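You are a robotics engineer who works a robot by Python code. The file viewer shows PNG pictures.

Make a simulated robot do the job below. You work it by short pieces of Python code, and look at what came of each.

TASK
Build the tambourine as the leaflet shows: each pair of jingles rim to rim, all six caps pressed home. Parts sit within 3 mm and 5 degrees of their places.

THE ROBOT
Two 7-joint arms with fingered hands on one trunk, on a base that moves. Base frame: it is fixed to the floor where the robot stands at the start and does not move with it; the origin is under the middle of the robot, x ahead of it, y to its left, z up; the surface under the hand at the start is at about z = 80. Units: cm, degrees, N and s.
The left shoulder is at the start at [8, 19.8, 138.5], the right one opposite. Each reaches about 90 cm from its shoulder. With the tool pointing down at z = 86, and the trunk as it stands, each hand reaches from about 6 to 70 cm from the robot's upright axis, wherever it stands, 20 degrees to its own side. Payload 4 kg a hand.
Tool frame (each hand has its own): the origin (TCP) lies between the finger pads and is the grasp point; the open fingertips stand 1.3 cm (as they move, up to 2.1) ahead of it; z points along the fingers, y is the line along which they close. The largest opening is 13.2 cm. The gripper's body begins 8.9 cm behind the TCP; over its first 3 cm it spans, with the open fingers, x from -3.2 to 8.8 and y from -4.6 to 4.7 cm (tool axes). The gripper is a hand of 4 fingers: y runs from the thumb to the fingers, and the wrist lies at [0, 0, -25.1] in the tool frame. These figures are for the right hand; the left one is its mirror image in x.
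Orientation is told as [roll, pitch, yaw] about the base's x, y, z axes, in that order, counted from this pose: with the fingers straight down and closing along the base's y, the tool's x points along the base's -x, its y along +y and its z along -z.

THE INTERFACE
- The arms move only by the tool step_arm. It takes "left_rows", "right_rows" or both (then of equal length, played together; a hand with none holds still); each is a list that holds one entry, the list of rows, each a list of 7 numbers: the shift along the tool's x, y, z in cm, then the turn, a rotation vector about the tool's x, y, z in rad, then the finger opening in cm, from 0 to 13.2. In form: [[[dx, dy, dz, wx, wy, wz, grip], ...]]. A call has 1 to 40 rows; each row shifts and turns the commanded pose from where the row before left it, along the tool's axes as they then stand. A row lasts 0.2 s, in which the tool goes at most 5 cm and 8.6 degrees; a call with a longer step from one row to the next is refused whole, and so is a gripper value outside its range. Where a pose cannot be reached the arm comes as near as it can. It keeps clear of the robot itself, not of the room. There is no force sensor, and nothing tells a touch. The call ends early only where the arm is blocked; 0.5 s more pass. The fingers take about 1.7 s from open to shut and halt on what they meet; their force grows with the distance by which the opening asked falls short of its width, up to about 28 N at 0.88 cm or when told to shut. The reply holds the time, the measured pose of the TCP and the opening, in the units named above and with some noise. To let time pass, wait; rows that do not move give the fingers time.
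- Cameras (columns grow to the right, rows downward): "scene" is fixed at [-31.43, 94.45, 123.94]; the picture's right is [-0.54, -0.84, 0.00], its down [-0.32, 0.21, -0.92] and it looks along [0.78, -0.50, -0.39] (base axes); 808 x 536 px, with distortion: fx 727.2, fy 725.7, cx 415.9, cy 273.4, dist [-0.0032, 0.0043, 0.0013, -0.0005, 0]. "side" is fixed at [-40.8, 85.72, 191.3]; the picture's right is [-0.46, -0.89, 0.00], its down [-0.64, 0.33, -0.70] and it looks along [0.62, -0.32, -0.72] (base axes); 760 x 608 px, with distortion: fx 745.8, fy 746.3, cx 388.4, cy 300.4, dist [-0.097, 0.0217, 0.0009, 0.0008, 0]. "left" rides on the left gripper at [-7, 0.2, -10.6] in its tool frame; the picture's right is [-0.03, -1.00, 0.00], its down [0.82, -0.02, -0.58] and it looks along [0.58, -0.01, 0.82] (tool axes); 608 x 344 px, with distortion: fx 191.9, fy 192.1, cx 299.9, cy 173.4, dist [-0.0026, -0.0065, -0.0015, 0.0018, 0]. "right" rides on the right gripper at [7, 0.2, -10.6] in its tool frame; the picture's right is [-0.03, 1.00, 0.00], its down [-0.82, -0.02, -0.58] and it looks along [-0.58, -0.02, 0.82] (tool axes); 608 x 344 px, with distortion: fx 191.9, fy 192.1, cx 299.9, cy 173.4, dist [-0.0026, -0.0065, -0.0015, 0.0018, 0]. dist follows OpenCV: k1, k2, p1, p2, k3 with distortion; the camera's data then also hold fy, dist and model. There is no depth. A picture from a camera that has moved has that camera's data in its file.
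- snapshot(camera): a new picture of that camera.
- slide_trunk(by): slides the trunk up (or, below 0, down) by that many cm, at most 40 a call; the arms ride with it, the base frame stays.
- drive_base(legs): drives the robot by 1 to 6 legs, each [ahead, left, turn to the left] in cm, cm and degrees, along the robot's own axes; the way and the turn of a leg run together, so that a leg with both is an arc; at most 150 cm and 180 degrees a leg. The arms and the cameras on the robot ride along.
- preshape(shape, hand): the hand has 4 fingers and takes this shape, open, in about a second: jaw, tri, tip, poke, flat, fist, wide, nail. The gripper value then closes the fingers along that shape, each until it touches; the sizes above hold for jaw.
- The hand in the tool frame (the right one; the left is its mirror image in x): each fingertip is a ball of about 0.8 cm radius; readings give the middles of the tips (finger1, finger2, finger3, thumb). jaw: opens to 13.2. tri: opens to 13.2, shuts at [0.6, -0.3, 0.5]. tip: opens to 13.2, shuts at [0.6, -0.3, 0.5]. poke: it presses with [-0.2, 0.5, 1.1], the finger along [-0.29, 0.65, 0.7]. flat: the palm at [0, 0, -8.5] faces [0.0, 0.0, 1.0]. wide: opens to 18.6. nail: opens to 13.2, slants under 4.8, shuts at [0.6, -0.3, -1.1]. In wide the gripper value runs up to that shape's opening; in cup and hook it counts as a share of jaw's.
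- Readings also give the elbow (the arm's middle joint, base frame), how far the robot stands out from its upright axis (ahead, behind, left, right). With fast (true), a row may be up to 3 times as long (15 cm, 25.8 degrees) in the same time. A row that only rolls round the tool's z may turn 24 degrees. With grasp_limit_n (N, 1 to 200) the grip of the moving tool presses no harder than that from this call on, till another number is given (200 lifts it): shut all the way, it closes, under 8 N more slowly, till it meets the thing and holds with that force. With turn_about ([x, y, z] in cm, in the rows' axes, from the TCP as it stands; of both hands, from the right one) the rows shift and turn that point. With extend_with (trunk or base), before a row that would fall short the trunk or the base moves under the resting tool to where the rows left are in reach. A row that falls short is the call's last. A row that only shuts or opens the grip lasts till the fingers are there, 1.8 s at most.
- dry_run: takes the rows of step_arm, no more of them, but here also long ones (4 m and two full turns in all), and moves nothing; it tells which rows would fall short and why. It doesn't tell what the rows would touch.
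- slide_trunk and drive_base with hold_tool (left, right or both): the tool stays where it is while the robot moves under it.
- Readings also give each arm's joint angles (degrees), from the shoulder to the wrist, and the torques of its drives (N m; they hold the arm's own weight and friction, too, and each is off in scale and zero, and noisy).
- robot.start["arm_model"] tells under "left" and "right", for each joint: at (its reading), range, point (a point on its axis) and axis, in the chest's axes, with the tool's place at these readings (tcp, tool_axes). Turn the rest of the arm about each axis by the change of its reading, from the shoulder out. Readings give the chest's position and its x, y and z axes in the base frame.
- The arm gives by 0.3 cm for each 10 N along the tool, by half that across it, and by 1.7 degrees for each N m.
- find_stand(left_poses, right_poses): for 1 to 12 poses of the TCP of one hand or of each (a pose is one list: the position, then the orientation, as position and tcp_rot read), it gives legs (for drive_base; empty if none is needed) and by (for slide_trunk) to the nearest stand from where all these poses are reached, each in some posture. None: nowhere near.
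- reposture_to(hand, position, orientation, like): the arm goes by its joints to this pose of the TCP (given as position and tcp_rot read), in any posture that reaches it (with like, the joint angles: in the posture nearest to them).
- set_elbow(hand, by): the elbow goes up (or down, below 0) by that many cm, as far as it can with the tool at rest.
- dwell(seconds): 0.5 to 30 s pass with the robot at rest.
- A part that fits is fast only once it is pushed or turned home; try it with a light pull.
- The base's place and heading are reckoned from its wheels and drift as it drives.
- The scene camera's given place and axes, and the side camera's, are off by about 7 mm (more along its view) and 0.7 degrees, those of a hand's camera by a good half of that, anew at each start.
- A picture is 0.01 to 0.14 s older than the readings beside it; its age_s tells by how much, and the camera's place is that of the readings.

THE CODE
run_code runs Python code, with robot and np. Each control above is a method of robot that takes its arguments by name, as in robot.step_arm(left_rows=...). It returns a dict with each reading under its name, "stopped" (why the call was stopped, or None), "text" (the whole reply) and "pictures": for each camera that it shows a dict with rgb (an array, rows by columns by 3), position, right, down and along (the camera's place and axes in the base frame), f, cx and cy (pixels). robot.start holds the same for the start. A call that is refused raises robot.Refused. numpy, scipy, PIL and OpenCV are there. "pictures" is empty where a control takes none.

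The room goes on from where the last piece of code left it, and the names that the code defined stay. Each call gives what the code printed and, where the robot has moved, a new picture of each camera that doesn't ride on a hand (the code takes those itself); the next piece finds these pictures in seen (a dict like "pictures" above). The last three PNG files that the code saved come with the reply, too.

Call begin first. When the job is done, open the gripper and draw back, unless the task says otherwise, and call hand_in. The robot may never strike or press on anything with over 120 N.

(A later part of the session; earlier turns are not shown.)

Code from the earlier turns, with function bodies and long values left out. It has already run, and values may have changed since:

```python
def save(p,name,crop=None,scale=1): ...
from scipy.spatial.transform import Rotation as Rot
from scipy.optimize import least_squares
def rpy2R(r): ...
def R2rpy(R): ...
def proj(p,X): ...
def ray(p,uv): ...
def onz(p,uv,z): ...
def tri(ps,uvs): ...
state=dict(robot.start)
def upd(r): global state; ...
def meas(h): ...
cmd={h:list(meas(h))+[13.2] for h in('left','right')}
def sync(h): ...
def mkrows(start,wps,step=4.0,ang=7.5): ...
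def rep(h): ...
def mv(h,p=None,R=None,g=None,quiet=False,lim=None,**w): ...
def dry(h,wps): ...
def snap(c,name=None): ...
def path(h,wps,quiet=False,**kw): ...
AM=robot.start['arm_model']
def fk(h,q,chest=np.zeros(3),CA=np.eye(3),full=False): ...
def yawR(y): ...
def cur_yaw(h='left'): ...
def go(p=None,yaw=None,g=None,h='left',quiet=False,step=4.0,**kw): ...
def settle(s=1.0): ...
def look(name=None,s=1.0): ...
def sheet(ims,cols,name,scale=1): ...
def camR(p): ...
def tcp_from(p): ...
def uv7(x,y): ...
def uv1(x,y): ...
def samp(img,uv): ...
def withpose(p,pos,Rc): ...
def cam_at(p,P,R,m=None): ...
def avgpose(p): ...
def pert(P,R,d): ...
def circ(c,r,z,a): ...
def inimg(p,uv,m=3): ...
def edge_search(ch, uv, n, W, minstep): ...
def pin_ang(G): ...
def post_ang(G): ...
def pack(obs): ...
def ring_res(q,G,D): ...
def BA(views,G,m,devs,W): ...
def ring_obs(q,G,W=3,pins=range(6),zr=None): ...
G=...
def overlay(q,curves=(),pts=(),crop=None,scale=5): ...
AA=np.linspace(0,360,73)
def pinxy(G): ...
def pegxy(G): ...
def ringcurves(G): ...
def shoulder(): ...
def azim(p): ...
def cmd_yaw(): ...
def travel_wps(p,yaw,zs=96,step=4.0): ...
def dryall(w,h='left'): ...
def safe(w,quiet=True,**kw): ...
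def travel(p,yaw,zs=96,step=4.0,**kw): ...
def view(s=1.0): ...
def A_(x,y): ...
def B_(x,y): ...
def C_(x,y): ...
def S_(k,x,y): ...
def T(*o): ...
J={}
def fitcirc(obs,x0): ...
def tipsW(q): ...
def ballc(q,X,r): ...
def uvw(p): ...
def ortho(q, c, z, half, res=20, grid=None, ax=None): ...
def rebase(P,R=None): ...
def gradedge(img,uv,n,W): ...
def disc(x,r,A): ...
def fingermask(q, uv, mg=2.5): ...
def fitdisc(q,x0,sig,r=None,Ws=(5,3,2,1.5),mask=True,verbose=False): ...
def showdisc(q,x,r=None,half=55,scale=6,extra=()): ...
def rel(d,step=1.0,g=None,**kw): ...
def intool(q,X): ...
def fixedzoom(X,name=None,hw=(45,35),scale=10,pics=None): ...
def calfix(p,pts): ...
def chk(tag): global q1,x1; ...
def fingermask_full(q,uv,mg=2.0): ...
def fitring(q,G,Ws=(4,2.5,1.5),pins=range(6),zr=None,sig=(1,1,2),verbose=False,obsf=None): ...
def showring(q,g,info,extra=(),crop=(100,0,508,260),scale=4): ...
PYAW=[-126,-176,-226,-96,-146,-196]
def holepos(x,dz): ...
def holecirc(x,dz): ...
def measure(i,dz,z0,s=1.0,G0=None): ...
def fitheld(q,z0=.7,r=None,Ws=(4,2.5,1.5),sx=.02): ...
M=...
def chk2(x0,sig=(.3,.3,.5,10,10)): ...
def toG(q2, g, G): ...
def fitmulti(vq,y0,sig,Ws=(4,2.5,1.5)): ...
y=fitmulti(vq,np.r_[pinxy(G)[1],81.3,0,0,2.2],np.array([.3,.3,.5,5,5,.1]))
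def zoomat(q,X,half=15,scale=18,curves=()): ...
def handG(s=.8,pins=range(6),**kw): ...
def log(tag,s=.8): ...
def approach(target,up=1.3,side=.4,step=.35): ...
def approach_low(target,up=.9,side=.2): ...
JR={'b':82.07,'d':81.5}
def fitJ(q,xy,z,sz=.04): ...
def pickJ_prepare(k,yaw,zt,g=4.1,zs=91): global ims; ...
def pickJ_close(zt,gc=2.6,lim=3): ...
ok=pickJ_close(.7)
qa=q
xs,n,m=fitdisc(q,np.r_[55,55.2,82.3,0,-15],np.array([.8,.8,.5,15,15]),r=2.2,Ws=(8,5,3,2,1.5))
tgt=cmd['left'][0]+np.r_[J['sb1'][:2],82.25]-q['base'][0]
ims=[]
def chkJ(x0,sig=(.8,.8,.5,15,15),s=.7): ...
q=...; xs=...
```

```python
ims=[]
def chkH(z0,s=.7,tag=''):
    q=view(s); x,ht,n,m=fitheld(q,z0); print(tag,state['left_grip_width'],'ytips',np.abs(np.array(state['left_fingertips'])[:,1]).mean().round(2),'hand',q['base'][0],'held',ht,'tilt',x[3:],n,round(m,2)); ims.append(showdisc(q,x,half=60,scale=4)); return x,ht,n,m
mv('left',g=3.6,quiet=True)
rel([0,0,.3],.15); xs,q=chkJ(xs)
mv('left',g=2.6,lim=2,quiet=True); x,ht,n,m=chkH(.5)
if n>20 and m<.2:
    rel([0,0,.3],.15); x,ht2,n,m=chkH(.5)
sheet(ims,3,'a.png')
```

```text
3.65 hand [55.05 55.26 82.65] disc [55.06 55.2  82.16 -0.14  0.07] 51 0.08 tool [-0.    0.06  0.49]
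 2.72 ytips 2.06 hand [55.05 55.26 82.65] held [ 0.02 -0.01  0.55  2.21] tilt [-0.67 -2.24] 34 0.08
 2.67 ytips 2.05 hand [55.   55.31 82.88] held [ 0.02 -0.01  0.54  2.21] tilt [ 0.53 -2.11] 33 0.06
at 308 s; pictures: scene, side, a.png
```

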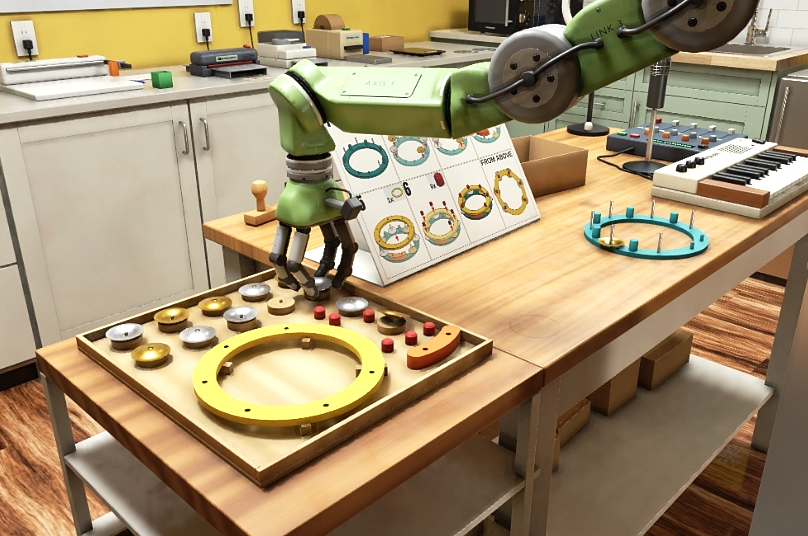

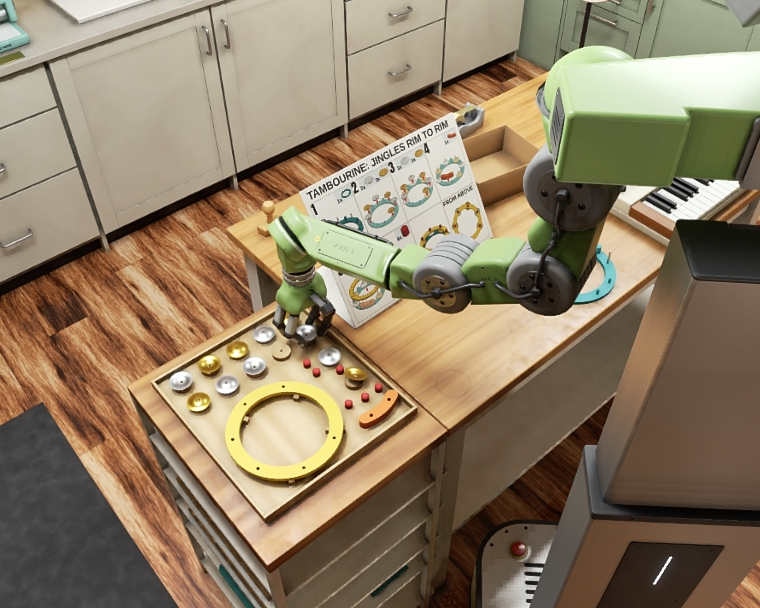

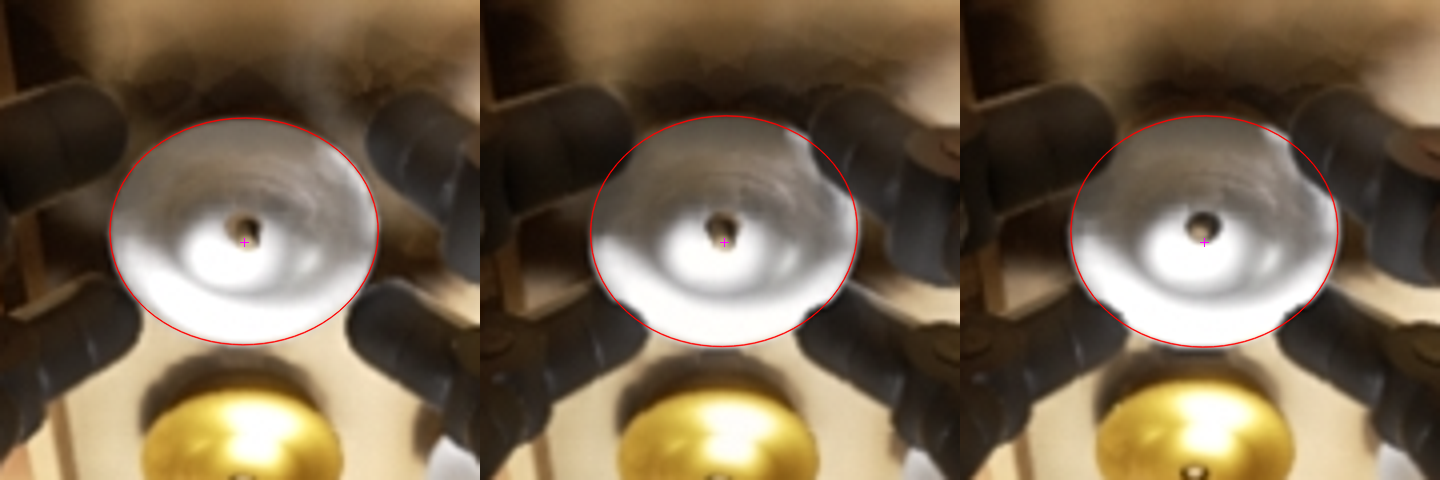

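```python
def heldok(x,ht,n,m,z0,tt=7): return n>=18 and m<.25 and np.abs(x[3:]).max()<tt and abs(ht[2]-z0)<.2
def measure(i,dz,z0,s=.8,pins=None,zr=None):
    global G
    q=view(s); q2,g,info=fitring(q,G,pins=[j for j in range(6) if j!=i] if pins is None else pins,zr=zr); x,ht,n,m=fitheld(q2,z0); h=holepos(x,dz); d=pinxy(g)[i]-h[:2]
    print(' grip',state['left_grip_width'],'held',ht,'tilt',x[3:],n,round(m,2),'| hole z',round(h[2],2),'pin-hole',d,'| ring',info['x'][:4],'sd',info['sd'][:3],round(info['mad'],2))
    im=showdisc(q2,x,half=50,scale=4.5,extra=[(holecirc(x,dz),1),(circ(pinxy(g)[i],.2,G['ztop'],AA),2)])
    return dict(q=q2,g=g,x=x,ht=ht,h=h,d=d,im=im,info=info,ok=heldok(x,ht,n,m,z0) and info['mad']<.15)
def alignJ(i,dz,z0,hz=84.55,tol=.045,go_=True,**kw):
    global M
    if go_: travel([*pinxy(G)[i],hz-dz+z0+1.6],PYAW[i],zs=90,step=3)
    M=measure(i,dz,z0,**kw); assert M['ok']
    tgt=cmd['left'][0]+np.r_[M['d'],hz+.1-M['h'][2]]
    for it in range(6):
        approach(tgt,up=1.0); M=measure(i,dz,z0,**kw); assert M['ok']
        if np.linalg.norm(M['d'])<tol and abs(M['h'][2]-hz)<.2: break
        tgt=tgt+np.r_[M['d']*(1 if it==0 else .7),(hz-M['h'][2])*.7]
    ims.append(M['im']); return np.linalg.norm(M['d'])<tol*1.4
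ims=[]
rel([0,0,1],.3); x,ht,n,m=chkH(.54); assert heldok(x,ht,n,m,.54)
rel([0,0,3],1.5)
i=0
ok=alignJ(i,-.5,.54); print(ok)
if ok:
    rel([0,0,-(M['h'][2]-83.6)],.2); M=measure(i,-.5,.54); ims.append(M['im'])
sheet(ims,3,'a.png')
```

```text
2.84 ytips 2.07 hand [55.07 55.23 83.88] held [0.02 0.01 0.54 2.22] tilt [ 1.62 -1.23] 35 0.08
 grip 2.74 held [ 0.02 -0.    0.5   2.23] tilt [ 0.81 -1.03] 35 0.13 | hole z 86.21 pin-hole [ 0.09 -0.01] | ring [-0.03  0.01 -0.06  0.03] sd [0.01 0.01 0.06] 0.06
 grip 2.79 held [ 0.02 -0.01  0.49  2.24] tilt [ 1.12 -1.52] 34 0.1 | hole z 84.74 pin-hole [0. 0.] | ring [-0.05  0.09 -0.07 -0.03] sd [0.01 0.01 0.06] 0.08
True
 grip 2.76 held [ 0.02 -0.01  0.49  2.23] tilt [ 1.46 -1.77] 37 0.12 | hole z 83.55 pin-hole [-0.05 -0.03] | ring [ 0.1  -0.04 -0.01  0.14] sd [0.01 0.01 0.07] 0.07
at 322 s; pictures: scene, side, a.png
```

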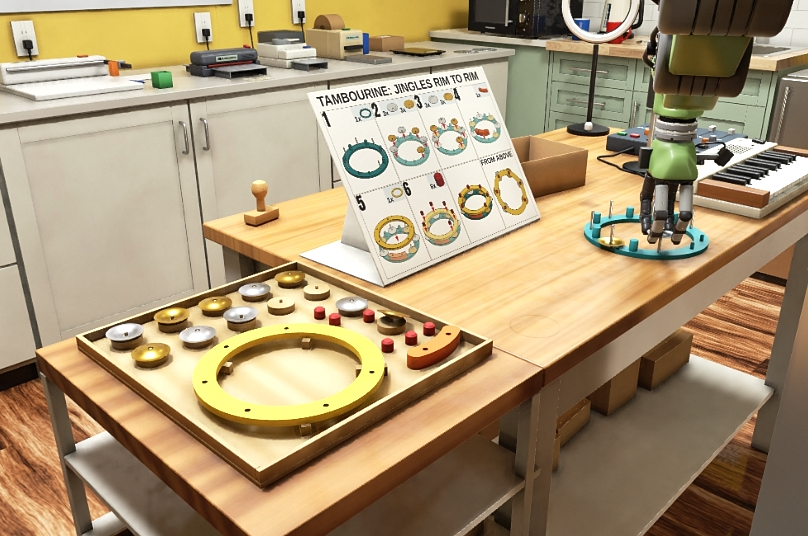

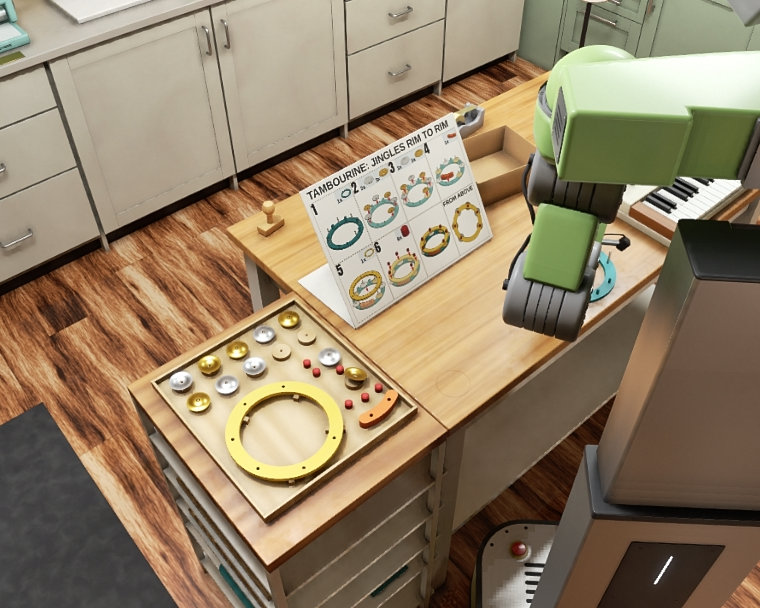

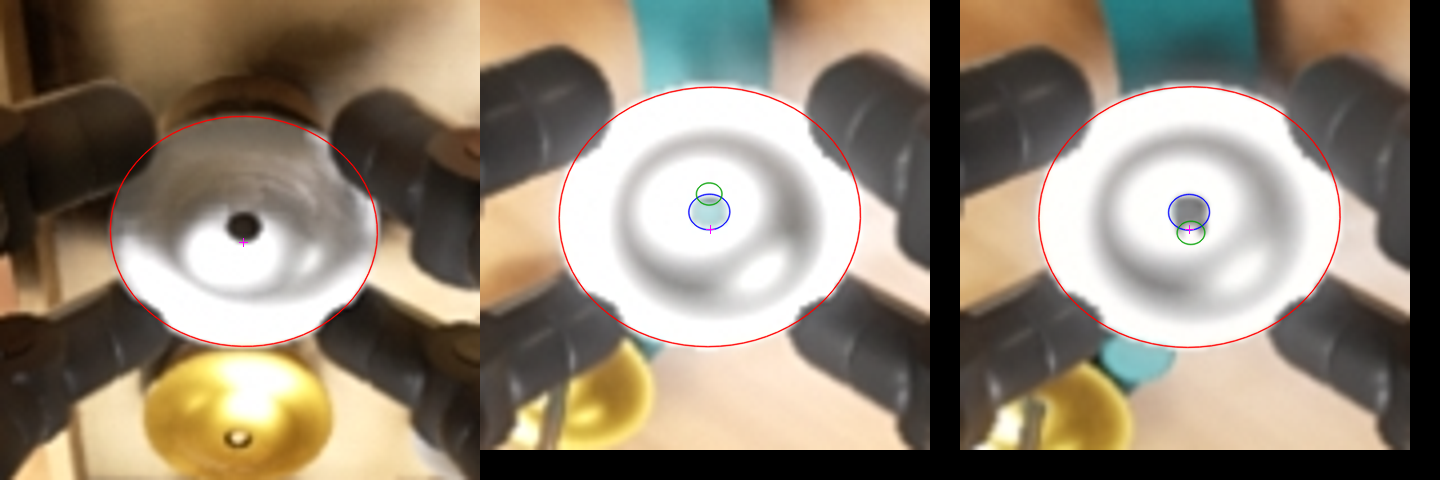

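```python
def lowerJ(i,dz,z0,hend,**kw):
    global M
    for hz in(82.4,hend):
        rel([*(M['d']*.5),hz-M['h'][2]],.3); M=measure(i,dz,z0,s=.5,**kw)
        if not M['ok']: ims.append(M['im']); return False
    ims.append(M['im']); return True
def releaseJ(i,zr):
    mv('left',g=4.2,quiet=True); settle(.5)
    rel([0,0,86.8-meas('left')[0][2]],1.2)
    qq=handG(.6,pins=[j for j in range(6) if j!=i],zr=(82.3,83.9))
    x,n,m=fitdisc(qq,np.r_[pinxy(G)[i],zr,0,0],np.array([.3,.3,.15,5,5]),r=2.2); print('placed',i,x[:2]-pinxy(G)[i],x[2:],n,round(m,2))
    ims.append(showdisc(qq,x,half=50,scale=4.5))
ims=[]
ok=lowerJ(i,-.5,.54,81.05); print(ok)
if ok: releaseJ(i,81.3)
sheet(ims,3,'a.png')
```

```text
grip 2.76 held [ 0.02 -0.01  0.48  2.24] tilt [ 1.45 -1.9 ] 38 0.1 | hole z 82.48 pin-hole [-0.01 -0.02] | ring [0.07 0.01 0.11 0.02] sd [0.01 0.01 0.08] 0.06
 grip 2.74 held [ 0.02 -0.    0.5   2.23] tilt [ 0.61 -1.43] 36 0.07 | hole z 80.99 pin-hole [0.01 0.  ] | ring [ 0.07 -0.03  0.06  0.04] sd [0.01 0.01 0.08] 0.06
True
placed 0 [-0.05 -0.07] [81.39  0.92 -0.61] 77 0.07
at 330 s; pictures: scene, side, a.png
```

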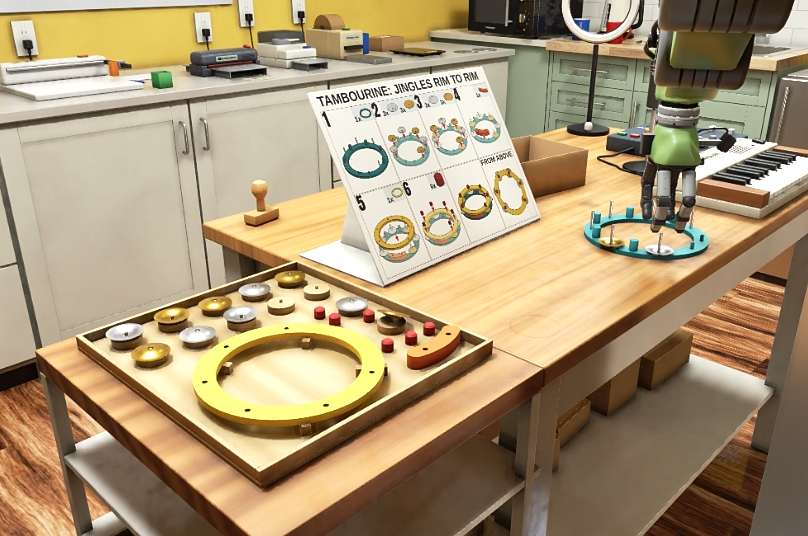

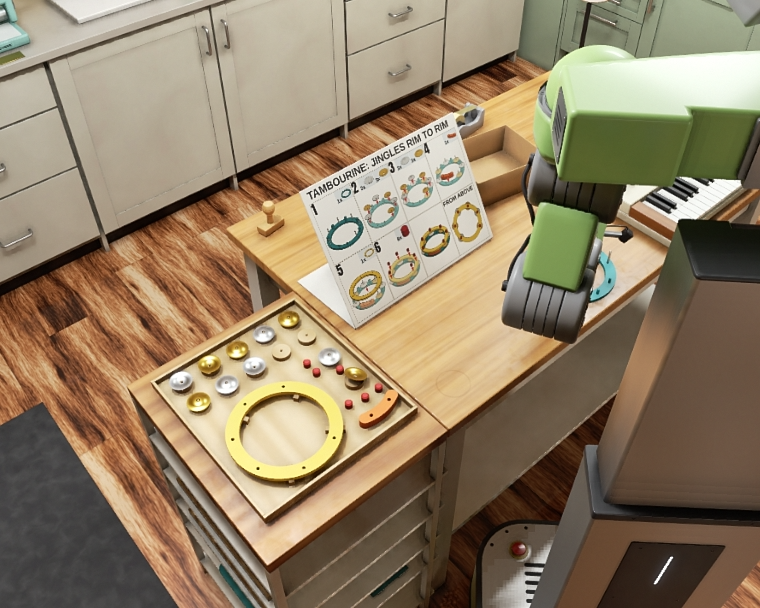

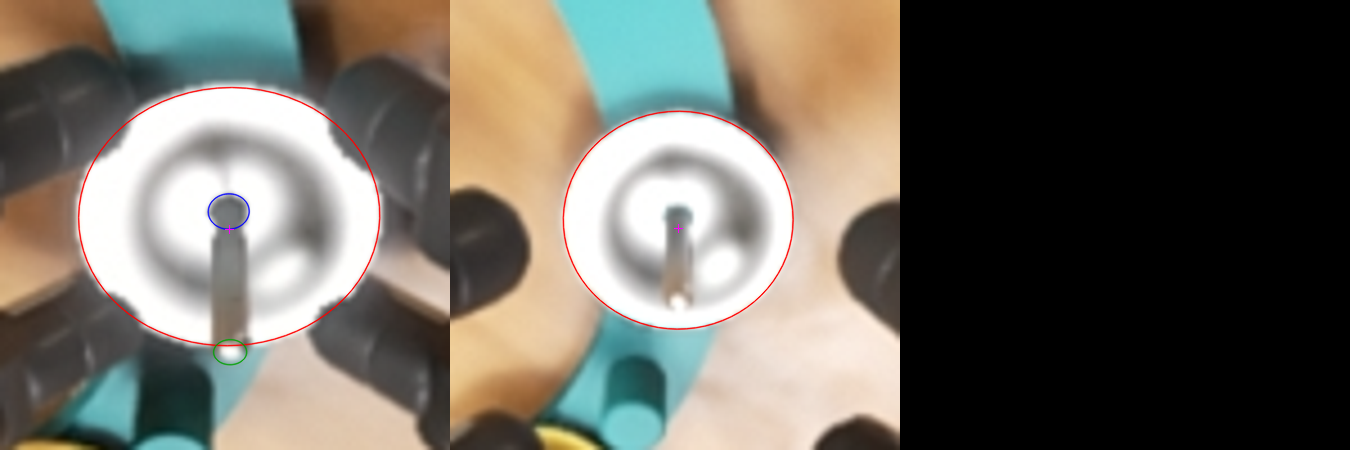

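```python
JR['b']=82.1
def pickJ_close(zt,gc=2.6,lim=2,win=.1):
    for it in range(3):
        mv('left',g=3.5,lim=lim,quiet=True); settle(.5)
        mv('left',g=gc,lim=lim,quiet=True)
        x,ht,n,m=chkH(zt,tag='closed')
        if not heldok(x,ht,n,m,ht[2],6): return None
        if abs(ht[2]-zt)<win: break
        mv('left',g=3.9,quiet=True); rel([0,0,zt-ht[2]],.2)
    else: return None
    rel([0,0,.3],.15); x,h2,n,m=chkH(zt,.5,'lift.3')
    if not (heldok(x,h2,n,m,ht[2]) and abs(h2[2]-ht[2])<.1): return None
    rel([0,0,1.0],.25); x,h2,n,m=chkH(zt,.5,'lift1.3')
    if not heldok(x,h2,n,m,ht[2]): return None
    rel([0,0,3],1.2)
    return ht[2]
def placeJ(i,kind,z0):
    dz,hend,zr=(-.5,81.05,81.3) if kind=='b' else (.5,82.15,81.4)
    kw=dict(zr=(82.3,83.9))
    if not alignJ(i,dz,z0,**kw): return False
    global M
    rel([0,0,-(M['h'][2]-83.6)],.2); M=measure(i,dz,z0,**kw); ims.append(M['im'])
    if not M['ok']: return False
    if not lowerJ(i,dz,z0,hend,**kw): return False
    releaseJ(i,zr); return True
q,x=pickJ_prepare('sb2',-166,.52)
z0=pickJ_close(.52); print(z0)
if z0: print(placeJ(2,'b',z0))
sheet(ims,4,'a.png',scale=.9)
```

```text
sb2 hover fit [52.04 67.38 82.05  0.    0.06] 77 0.08 prior [51.91 67.42 81.69] hand [52.16 67.33 85.67]
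 low fit [52.02 67.32 82.02  0.01  0.15] 56 0.14 tool [ 0.03 -0.03  0.61] hand [51.99 67.29 82.63] e [ 0.02  0.03 -0.05]
closed 2.62 ytips 2.09 hand [52.08 67.45 82.75] held [0.02 0.06 0.61 2.2 ] tilt [ 0.82 -0.25] 32 0.06
lift.3 2.69 ytips 2.06 hand [52.02 67.47 83.05] held [0.02 0.02 0.6  2.2 ] tilt [ 0.05 -0.37] 31 0.09
lift1.3 2.58 ytips 2.19 hand [51.94 67.44 83.97] held [0.02 0.04 0.65 2.22] tilt [0.67 0.59] 33 0.13
0.6100957571791725
 grip 2.68 held [0.02 0.04 0.55 2.21] tilt [ 0.37 -0.26] 38 0.1 | hole z 86.21 pin-hole [0.14 0.14] | ring [ 0.1  -0.09  0.01  0.05] sd [0.01 0.01 0.09] 0.05
 grip 2.67 held [0.02 0.04 0.55 2.21] tilt [-0.08  0.23] 38 0.08 | hole z 84.69 pin-hole [ 0.04 -0.11] | ring [ 0.01 -0.01  0.01  0.06] sd [0.01 0.01 0.07] 0.07
 grip 2.73 held [0.02 0.04 0.54 2.2 ] tilt [-0.64  0.33] 39 0.09 | hole z 84.58 pin-hole [-0.03 -0.01] | ring [ 0.07 -0.13 -0.04  0.09] sd [0.01 0.01 0.07] 0.06
 grip 2.79 held [0.02 0.04 0.52 2.21] tilt [-0.9   0.58] 35 0.11 | hole z 83.55 pin-hole [-0.05 -0.01] | ring [ 0.04 -0.1   0.04  0.07] sd [0.01 0.01 0.1 ] 0.06
 grip 2.79 held [0.02 0.03 0.52 2.21] tilt [-1.03  0.4 ] 38 0.1 | hole z 82.49 pin-hole [-0.07  0.02] | ring [ 0.1  -0.18 -0.05  0.1 ] sd [0.01 0.01 0.09] 0.06
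 grip 2.66 held [0.02 0.07 0.54 2.22] tilt [0.32 0.71] 37 0.1 | hole z 81.0 pin-hole [0.03 0.03] | ring [-0.   -0.08 -0.09  0.07] sd [0.01 0.01 0.09] 0.06
placed 2 [-0.05  0.02] [81.36 -0.63 -0.1 ] 75 0.07
True
at 369 s; pictures: scene, side, a.png
```

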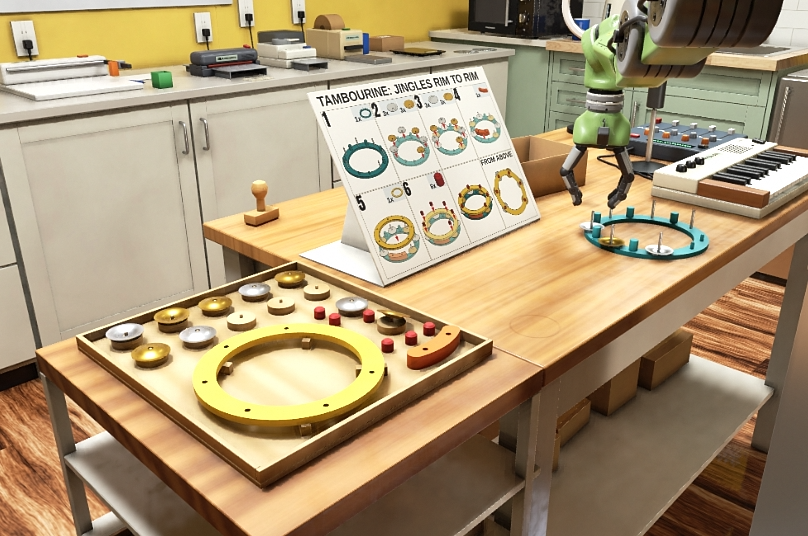

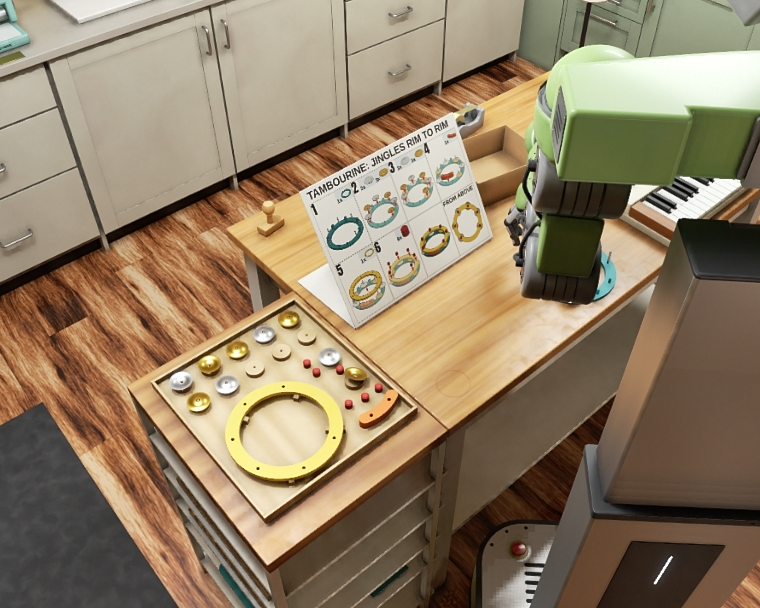

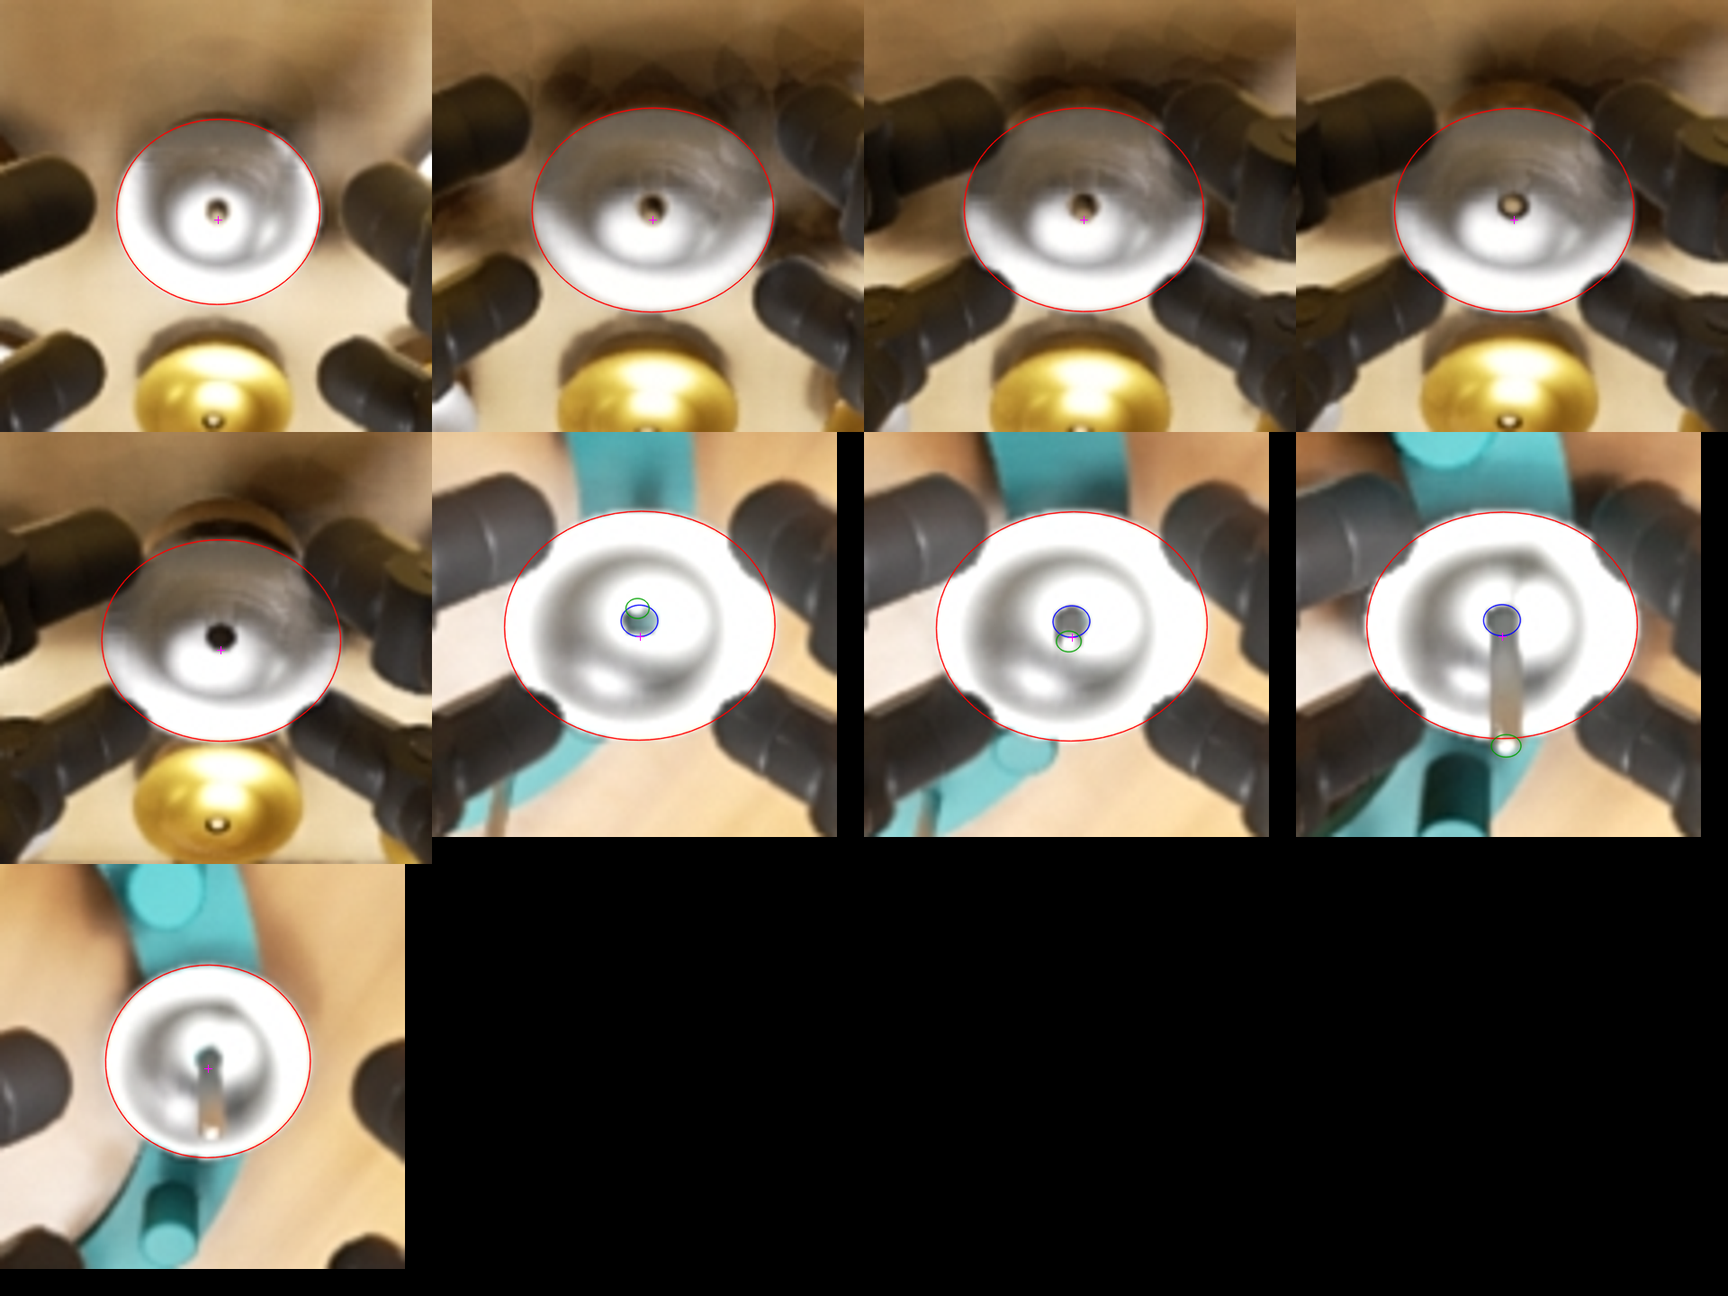

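```python
J['gb1']=np.array([40.7,51.53,81.65])
mv('left',g=6,quiet=True)
travel([*J['gb1'][:2],87],-166,zs=91)
qa=view(); 
go([*J['gb1'][:2],87],-90,quiet=True); qb=view()
y=fitmulti([qa,qb],np.r_[41.3,50.6,82.4,15,5,2.2],np.array([1,1,.5,15,15,.02]),Ws=(10,6,4,2.5,1.5)); print(y,holepos(y[:5],-.5),uvw(y[:3]),uvw(J['gb1']))
sheet([showdisc(q,y[:5],half=60,scale=6,extra=[(holecirc(y[:5],-.5),1),(circ(J['gb1'],1.75,81.5,AA),2)]) for q in(qa,qb)],2,'a.png')
```

```text
STOPPED: stopped in row 14 (left hand): the arm was blocked (arm near the robot's body); the commanded pose is now the measured one
["left joints allow a turn about the tool's z of: [110.0, 0.0]", "stopped in row 14 (left hand): the arm was blocked (arm near the robot's body); the commanded pose is now the measured one"]
Traceback (most recent call last):
  File "code55", line 4, in <module>
    travel([*J['gb1'][:2],87],-166,zs=91)
    ~~~~~~^^^^^^^^^^^^^^^^^^^^^^^^^^^^^^^
  File "code21", line 28, in travel
    def travel(p,yaw,zs=96,step=4.0,**kw): return safe(travel_wps(p,yaw,zs,step),**kw)
                                                  ~~~~^^^^^^^^^^^^^^^^^^^^^^^^^^^^^^^^
  File "code21", line 27, in safe
    return path('left',w,quiet=quiet,**kw)
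  File "code6", line 11, in path
    print(extra); sync(h); cmd[h][2]=end[2]; raise RuntimeError('stopped/short')
                                             ^^^^^^^^^^^^^^^^^^^^^^^^^^^^^^^^^^^
RuntimeError: stopped/short
at 373 s; pictures: scene, side
```

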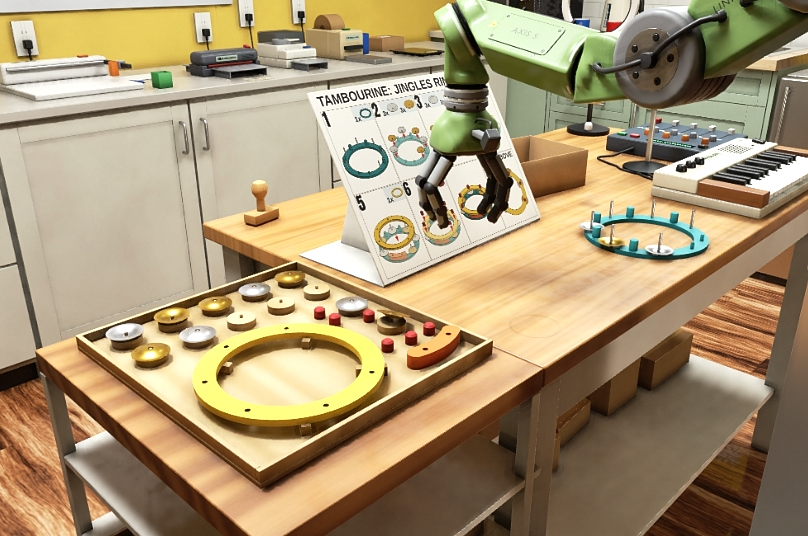

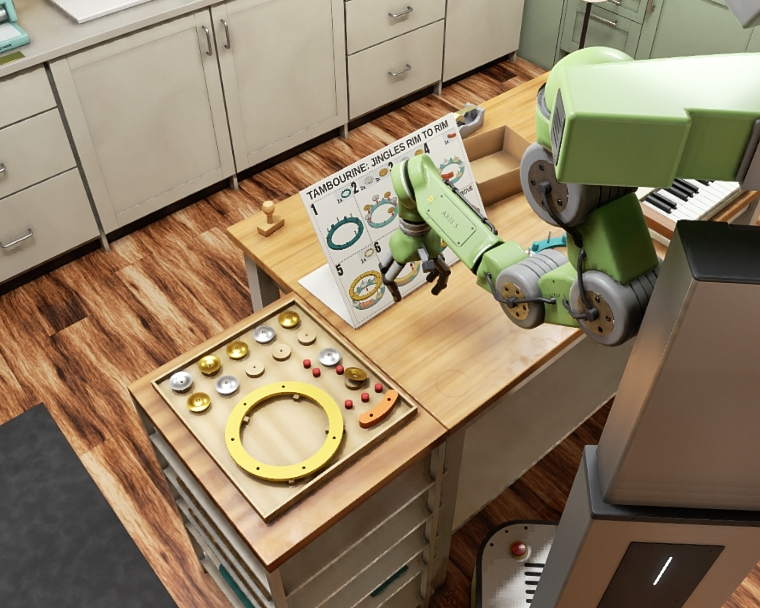

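```python
print(state['text'])
rep('left'); print(np.linalg.norm(cmd['left'][0][:2]-shoulder()),azim(cmd['left'][0]))
```

```text
time_s: 372.8
left_position: [49.54, 34.22, 90.84]
left_tcp_rot: [0.4, 0.3, 167.2]
left_grip_width: 5.93
left_shape: jaw
left_fingertips: [[-1.84, 3.74, 0.5], [1.7, 3.82, 0.46], [1.76, -3.82, 0.44], [-1.77, -3.91, 0.47]]
left_joint angles: [38.1, -40.9, 83.4, 55.6, 42.3, -121.3, -68.2]
left_joint torques: [0.09, 6.41, 13.33, 5.61, -0.01, -0.18, -0.04]
left_elbow: [19.0, 30.79, 115.12]
right_position: [11.74, -38.96, 100.79]
right_tcp_rot: [-0.3, 0.2, -61.0]
right_grip_width: 13.18
right_shape: jaw
right_fingertips: [[1.8, 7.43, 0.56], [-1.87, 7.36, 0.5], [-1.83, -7.43, 0.54], [1.82, -7.39, 0.5]]
right_joint angles: [34.3, -18.6, 72.4, 64.2, 105.0, 164.3, 11.0]
right_joint torques: [0.21, 7.91, 15.87, 4.93, -0.22, 0.16, 0.01]
right_elbow: [-0.45, -12.62, 114.84]
left joints allow a turn about the tool's z of: [110.0, 0.0]
trunk travel left (down, up): [-78.8, 5.2]
robot x, y, heading: [-0.74, 17.42, -31.1]
stands out: [46.7, 27.5, 47.8, 50.3]
chest position: [-0.95, 17.44, 137.86]
chest axes: [[0.8575, -0.5145, -0.0016], [0.5145, 0.8575, 0.0005], [0.0011, -0.0012, 1.0]]
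stopped in row 14 (left hand): the arm was blocked (arm near the robot's body); the commanded pose is now the measured one
left t 372.8 p [49.54 34.22 90.84] rpy [0.4, 0.3, 167.2] err [0. 0. 0.] rot [0. 0. 0.] grip 5.93 q [38.1, -40.9, 83.4, 55.6, 42.3, -121.3, -68.2]
33.84062913440071 6.802609187177667
at 373 s; pictures: none, as the robot has not moved
```

```python
S=shoulder(); a=np.radians(azim(cmd['left'][0]))
safe([dict(p=[S[0]+37.5*np.cos(a),S[1]+37.5*np.sin(a),94],R=yawR(-193),step=2)],quiet=False)
r=upd(robot.set_elbow(hand='left',by=-2)); print(r['text'].split('\n')[6:9],r['stopped'],[l for l in r['text'].split('\n') if 'elbow' in l]); rep('left')
```

```text
["left joints allow a turn about the tool's z of: [130.0, -240.0]"]
left t 374.2 p [53.19 34.59 94.23] rpy [0.2, 0.1, 167.1] err [ 0.02 -0.06  0.23] rot [-0.22 -0.05  0.1 ] grip 5.93 q [37.7, -32.1, 86.5, 46.5, 44.5, -125.8, -65.2]
['left_joint angles: [37.6, -30.4, 82.8, 52.3, 48.5, -132.0, -61.1]', 'left_joint torques: [0.13, 9.44, 13.46, 5.17, -0.12, 0.05, -0.06]', 'left_elbow: [22.88, 31.22, 115.46]'] None ['left_elbow: [22.88, 31.22, 115.46]', 'right_elbow: [-0.03, -12.85, 114.7]']
left t 375.2 p [53.18 34.59 94.21] rpy [0.2, 0.2, 167.1] err [ 0.01 -0.06  0.21] rot [-0.24 -0.15  0.1 ] grip 5.93 q [37.6, -30.4, 82.8, 52.3, 48.5, -132.0, -61.1]
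at 375 s; pictures: scene, side
```

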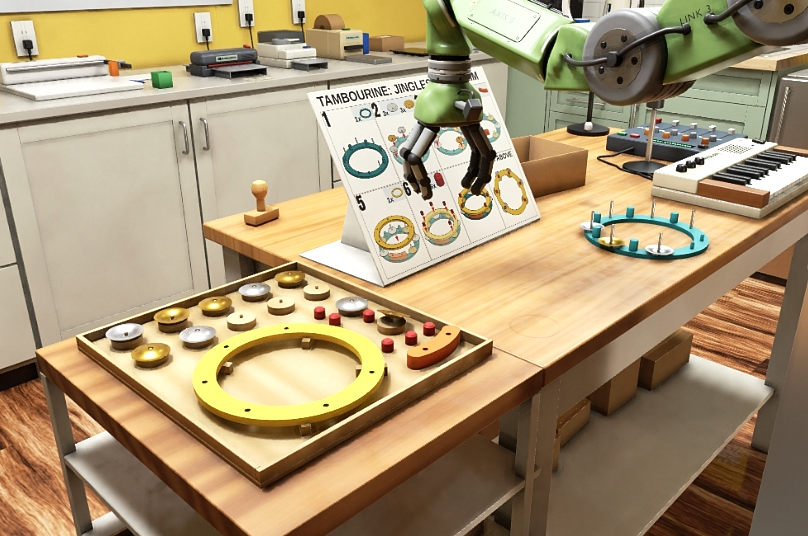

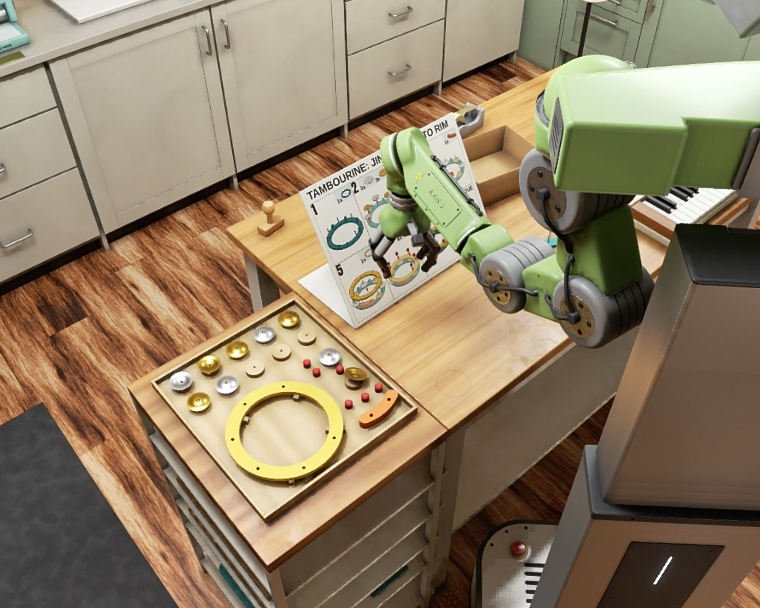

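```python
print(state['chest position'],state['trunk travel left (down, up)'])
def ik(P,R,q0,j2=None,chest=None,h='left'):
    ch=np.array(state['chest position']) if chest is None else chest; CA=np.array(state['chest axes']).T
    rg=np.array(AM[h]['range'])
    def f(q):
        p,Rt=fk(h,q,ch,CA); r=np.r_[p-P,np.degrees(Rot.from_matrix(Rt@R.T).as_rotvec())*.3,(q-q0)*1e-4]
        return np.r_[r,(q[1]-j2)*.1] if j2 is not None else r
    s=least_squares(f,np.clip(q0,rg[:,0]+.01,rg[:,1]-.01),bounds=(rg[:,0],rg[:,1])); return s.x,np.abs(s.fun[:6]).max()
P,R=meas('left'); q0=np.array(state['left_joint angles'])
for dz in(0,4):
  for j2 in(-30,-20,-10,0,10):
    ch=np.array(state['chest position'])+[0,0,dz]
    qq,e=ik(P,R,q0,j2,ch); print(dz,j2,qq.round(0),round(e,2),fk('left',qq,ch,np.array(state['chest axes']).T,True)[2][3])
```

```text
[-0.99, 17.41, 136.93] [-79.5, 4.5]
0 -30 [  38.  -30.   82.   53.   49. -132.  -61.] 0.0 [ 22.92  31.06 114.97]
0 -20 [  38.  -20.   61.   72.   61. -148.  -49.] 0.0 [ 23.8   31.17 110.83]
0 -10 [  38.  -10.   42.   86.   75. -164.  -35.] 0.01 [ 24.72  31.28 108.08]
0 0 [  38.   -8.   37.   90.   75. -164.  -35.] 0.28 [ 24.74  31.29 107.37]
0 10 [  38.   -4.   28.   97.   75. -164.  -35.] 0.71 [ 24.61  31.27 106.29]
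4 -30 [  38.  -30.   80.   49.   42. -122.  -68.] 0.0 [ 22.62  31.02 118.38]
4 -20 [  38.  -20.   57.   70.   51. -136.  -59.] 0.0 [ 23.08  31.08 113.94]
4 -10 [  38.  -10.   37.   85.   60. -147.  -50.] 0.0 [ 23.73  31.16 111.08]
4 0 [  38.   -0.   17.   98.   68. -156.  -42.] 0.0 [ 24.3   31.23 109.23]
4 10 [  38.   10.   -2.  110.   73. -162.  -37.] 0.0 [ 24.64  31.28 108.29]
at 375 s; pictures: none, as the robot has not moved
```

```python
def fixposture(j2=None,j3=45):
    up=140.3-state['chest position'][2]
    if up>1 and state['trunk travel left (down, up)'][1]>up-.5: upd(robot.slide_trunk(by=float(min(up,state['trunk travel left (down, up)'][1]-.3)),hold_tool='left'))
    P,R=cmd['left'][:2]; q0=np.array(state['left_joint angles']); best=None
    for j in np.arange(-30,40,3.):
        qq,e=ik(P,R,q0,j)
        if e<.02 and (best is None or abs(qq[2]-j3)<abs(best[2]-j3)): best=qq
    if best is not None and abs(best[2]-q0[2])>8:
        upd(robot.reposture_to(hand='left',position=[float(a) for a in P],orientation=[float(a) for a in R2rpy(R)],like=[float(a) for a in best]))
    rep('left'); print(state['chest position'])
def travel_wps(p,yaw,zs=94,step=4.0):
    p=np.array(p,float); p0=cmd['left'][0]; y0=cmd_yaw(); S=shoulder()
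    a0,a1=azim(p0),azim(p); r0=np.linalg.norm(p0[:2]-S); r1=np.linalg.norm(p[:2]-S)
    if min(a0,a1)<25 and max(a0,a1)>-25: zs=max(zs,94)
    w=[]
    if p0[2]<zs-0.5: w.append(dict(p=[p0[0],p0[1],zs],step=step))
    n=max(1,int(np.ceil(abs(a1-a0)/10)),int(np.ceil(abs(yaw-y0)/60)))
    for i in range(1,n+1):
        s=i/n; a=a0+(a1-a0)*s; r=r0+(r1-r0)*s
        if i<n:
            r=min(r,np.interp(a,[-50,-35,-20,20,32,45],[60,45,37.5,37.5,45,66])); r=max(r,np.interp(a,[-50,-30,25,40],[33,37,37,33]))
        w.append(dict(p=[S[0]+r*np.cos(np.radians(a)),S[1]+r*np.sin(np.radians(a)),max(zs,p[2])],R=yawR(y0+(yaw-y0)*s),step=step))
    if p[2]<zs: w.append(dict(p=p,step=min(3,step)))
    return w
fixposture()
travel([*J['gb1'][:2],87],-166,zs=91); rep('left')
qa=view(); 
go([*J['gb1'][:2],87],-90,quiet=True); qb=view()
y=fitmulti([qa,qb],np.r_[41.3,50.6,82.4,15,5,2.2],np.array([1,1,.5,15,15,.02]),Ws=(10,6,4,2.5,1.5)); print(y,holepos(y[:5],-.5),uvw(y[:3]),uvw(J['gb1']))
sheet([showdisc(q,y[:5],half=60,scale=6,extra=[(holecirc(y[:5],-.5),1),(circ(J['gb1'],1.75,81.5,AA),2)]) for q in(qa,qb)],2,'a.png')
```

```text
left t 377.7 p [53.18 34.66 94.02] rpy [0.1, 0.1, 167.1] err [0.01 0.01 0.02] rot [-0.12 -0.08  0.1 ] grip 5.93 q [37.7, -27.2, 74.8, 58.6, 50.3, -134.8, -59.3]
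[-0.98, 17.55, 137.85]
left t 380.4 p [40.83 51.44 87.04] rpy [0.1, -0.1, -166.2] err [ 0.13 -0.09  0.04] rot [-0.12  0.07 -0.2 ] grip 5.93 q [71.4, -35.5, 66.3, 66.6, 41.3, -120.4, -75.4]
[41.15 50.99 82.45 19.62 10.54  2.17] [41.06 51.16 81.98] [52.33 39.43] [52.03 40.06]
at 385 s; pictures: scene, side, a.png
```

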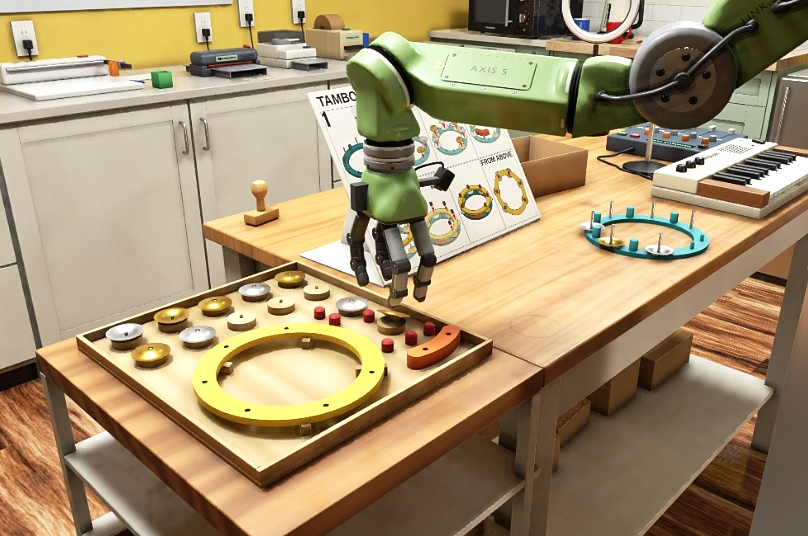

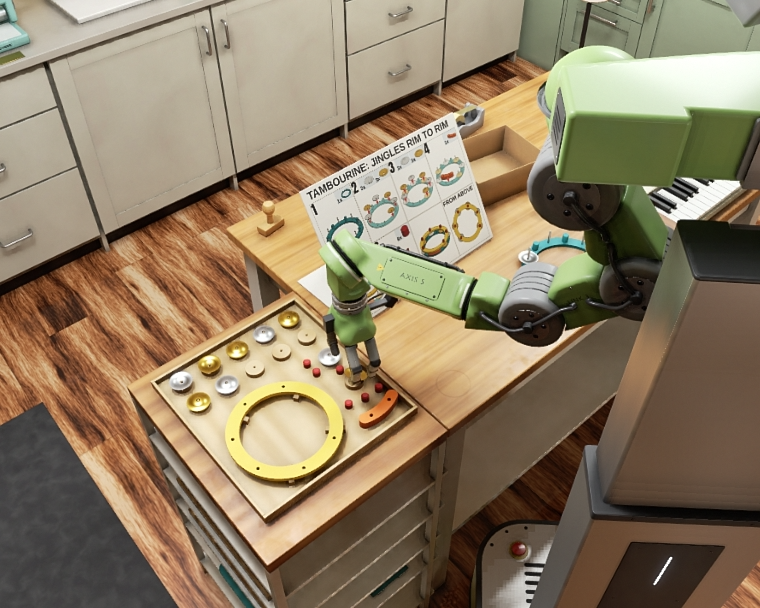

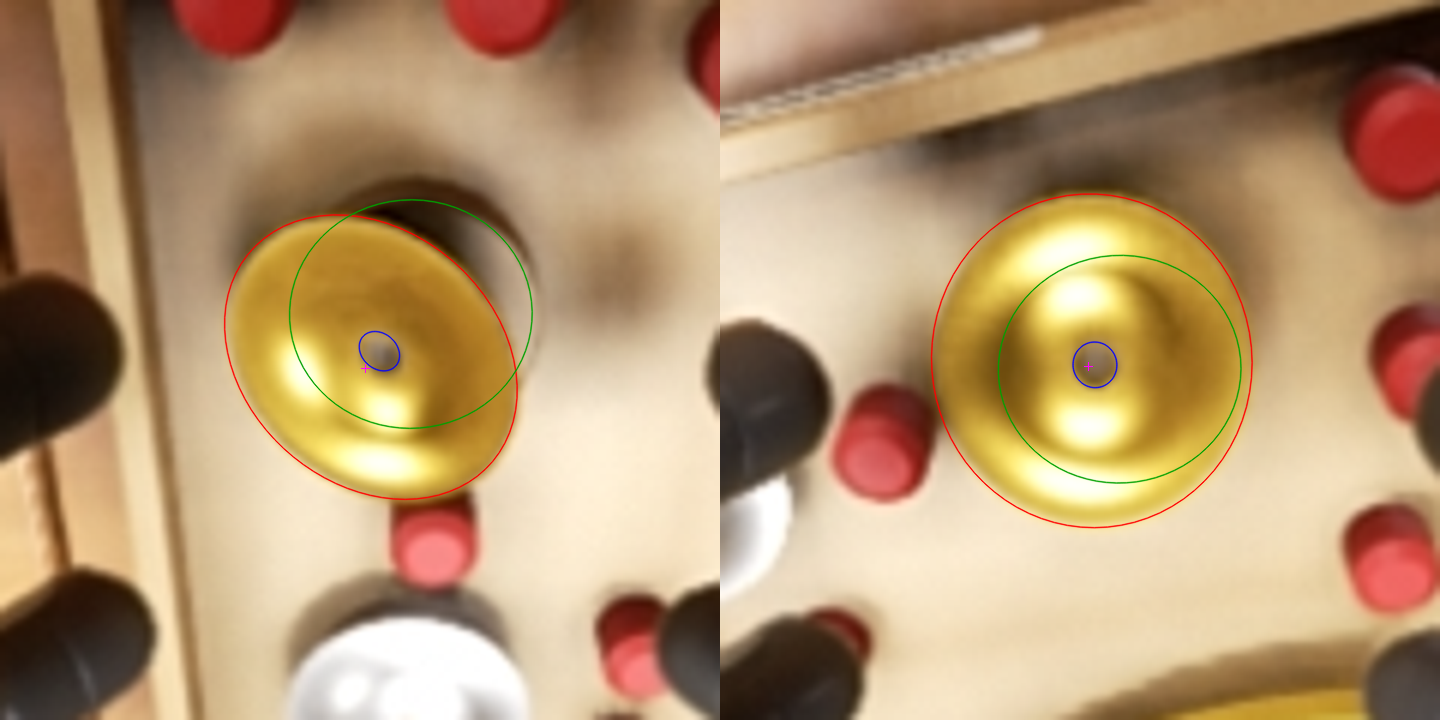

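```python
go([*J['gb1'][:2],86],-166,g=4.7,quiet=True)
q=view()
tgt=cmd['left'][0]+np.r_[J['gb1'][:2],82.3]-q['base'][0]
rel([*(tgt-cmd['left'][0])[:2],-1.5]); path('left',[dict(p=tgt,step=.4)],quiet=True)
ims=[]
xs,q=chkJ(y[:5])
for g in(4.2,3.7,3.2):
    mv('left',g=g,lim=1.5,quiet=True); xs,q=chkJ(xs*[1,1,1,.8,.8])
sheet(ims,4,'a.png',scale=.9); fixedzoom(J['gb1']+[0,0,1],'b.png')
```

```text
4.67 hand [40.68 51.7  82.5 ] disc [41.17 51.05 82.39 19.73 12.33] 65 0.08 tool [0.32 0.74 0.1 ]
4.33 hand [40.55 51.68 82.38] disc [40.93 51.26 82.4  19.78 11.09] 66 0.1 tool [ 0.27  0.49 -0.02]
3.79 hand [40.69 51.56 82.32] disc [40.77 51.58 82.2  -0.54 -0.52] 47 0.09 tool [ 0.08 -0.    0.12]
3.38 hand [40.7  51.55 82.32] disc [40.73 51.52 82.19 -0.06 -0.21] 39 0.06 tool [0.02 0.04 0.12]
at 397 s; pictures: scene, side, a.png, b.png
```

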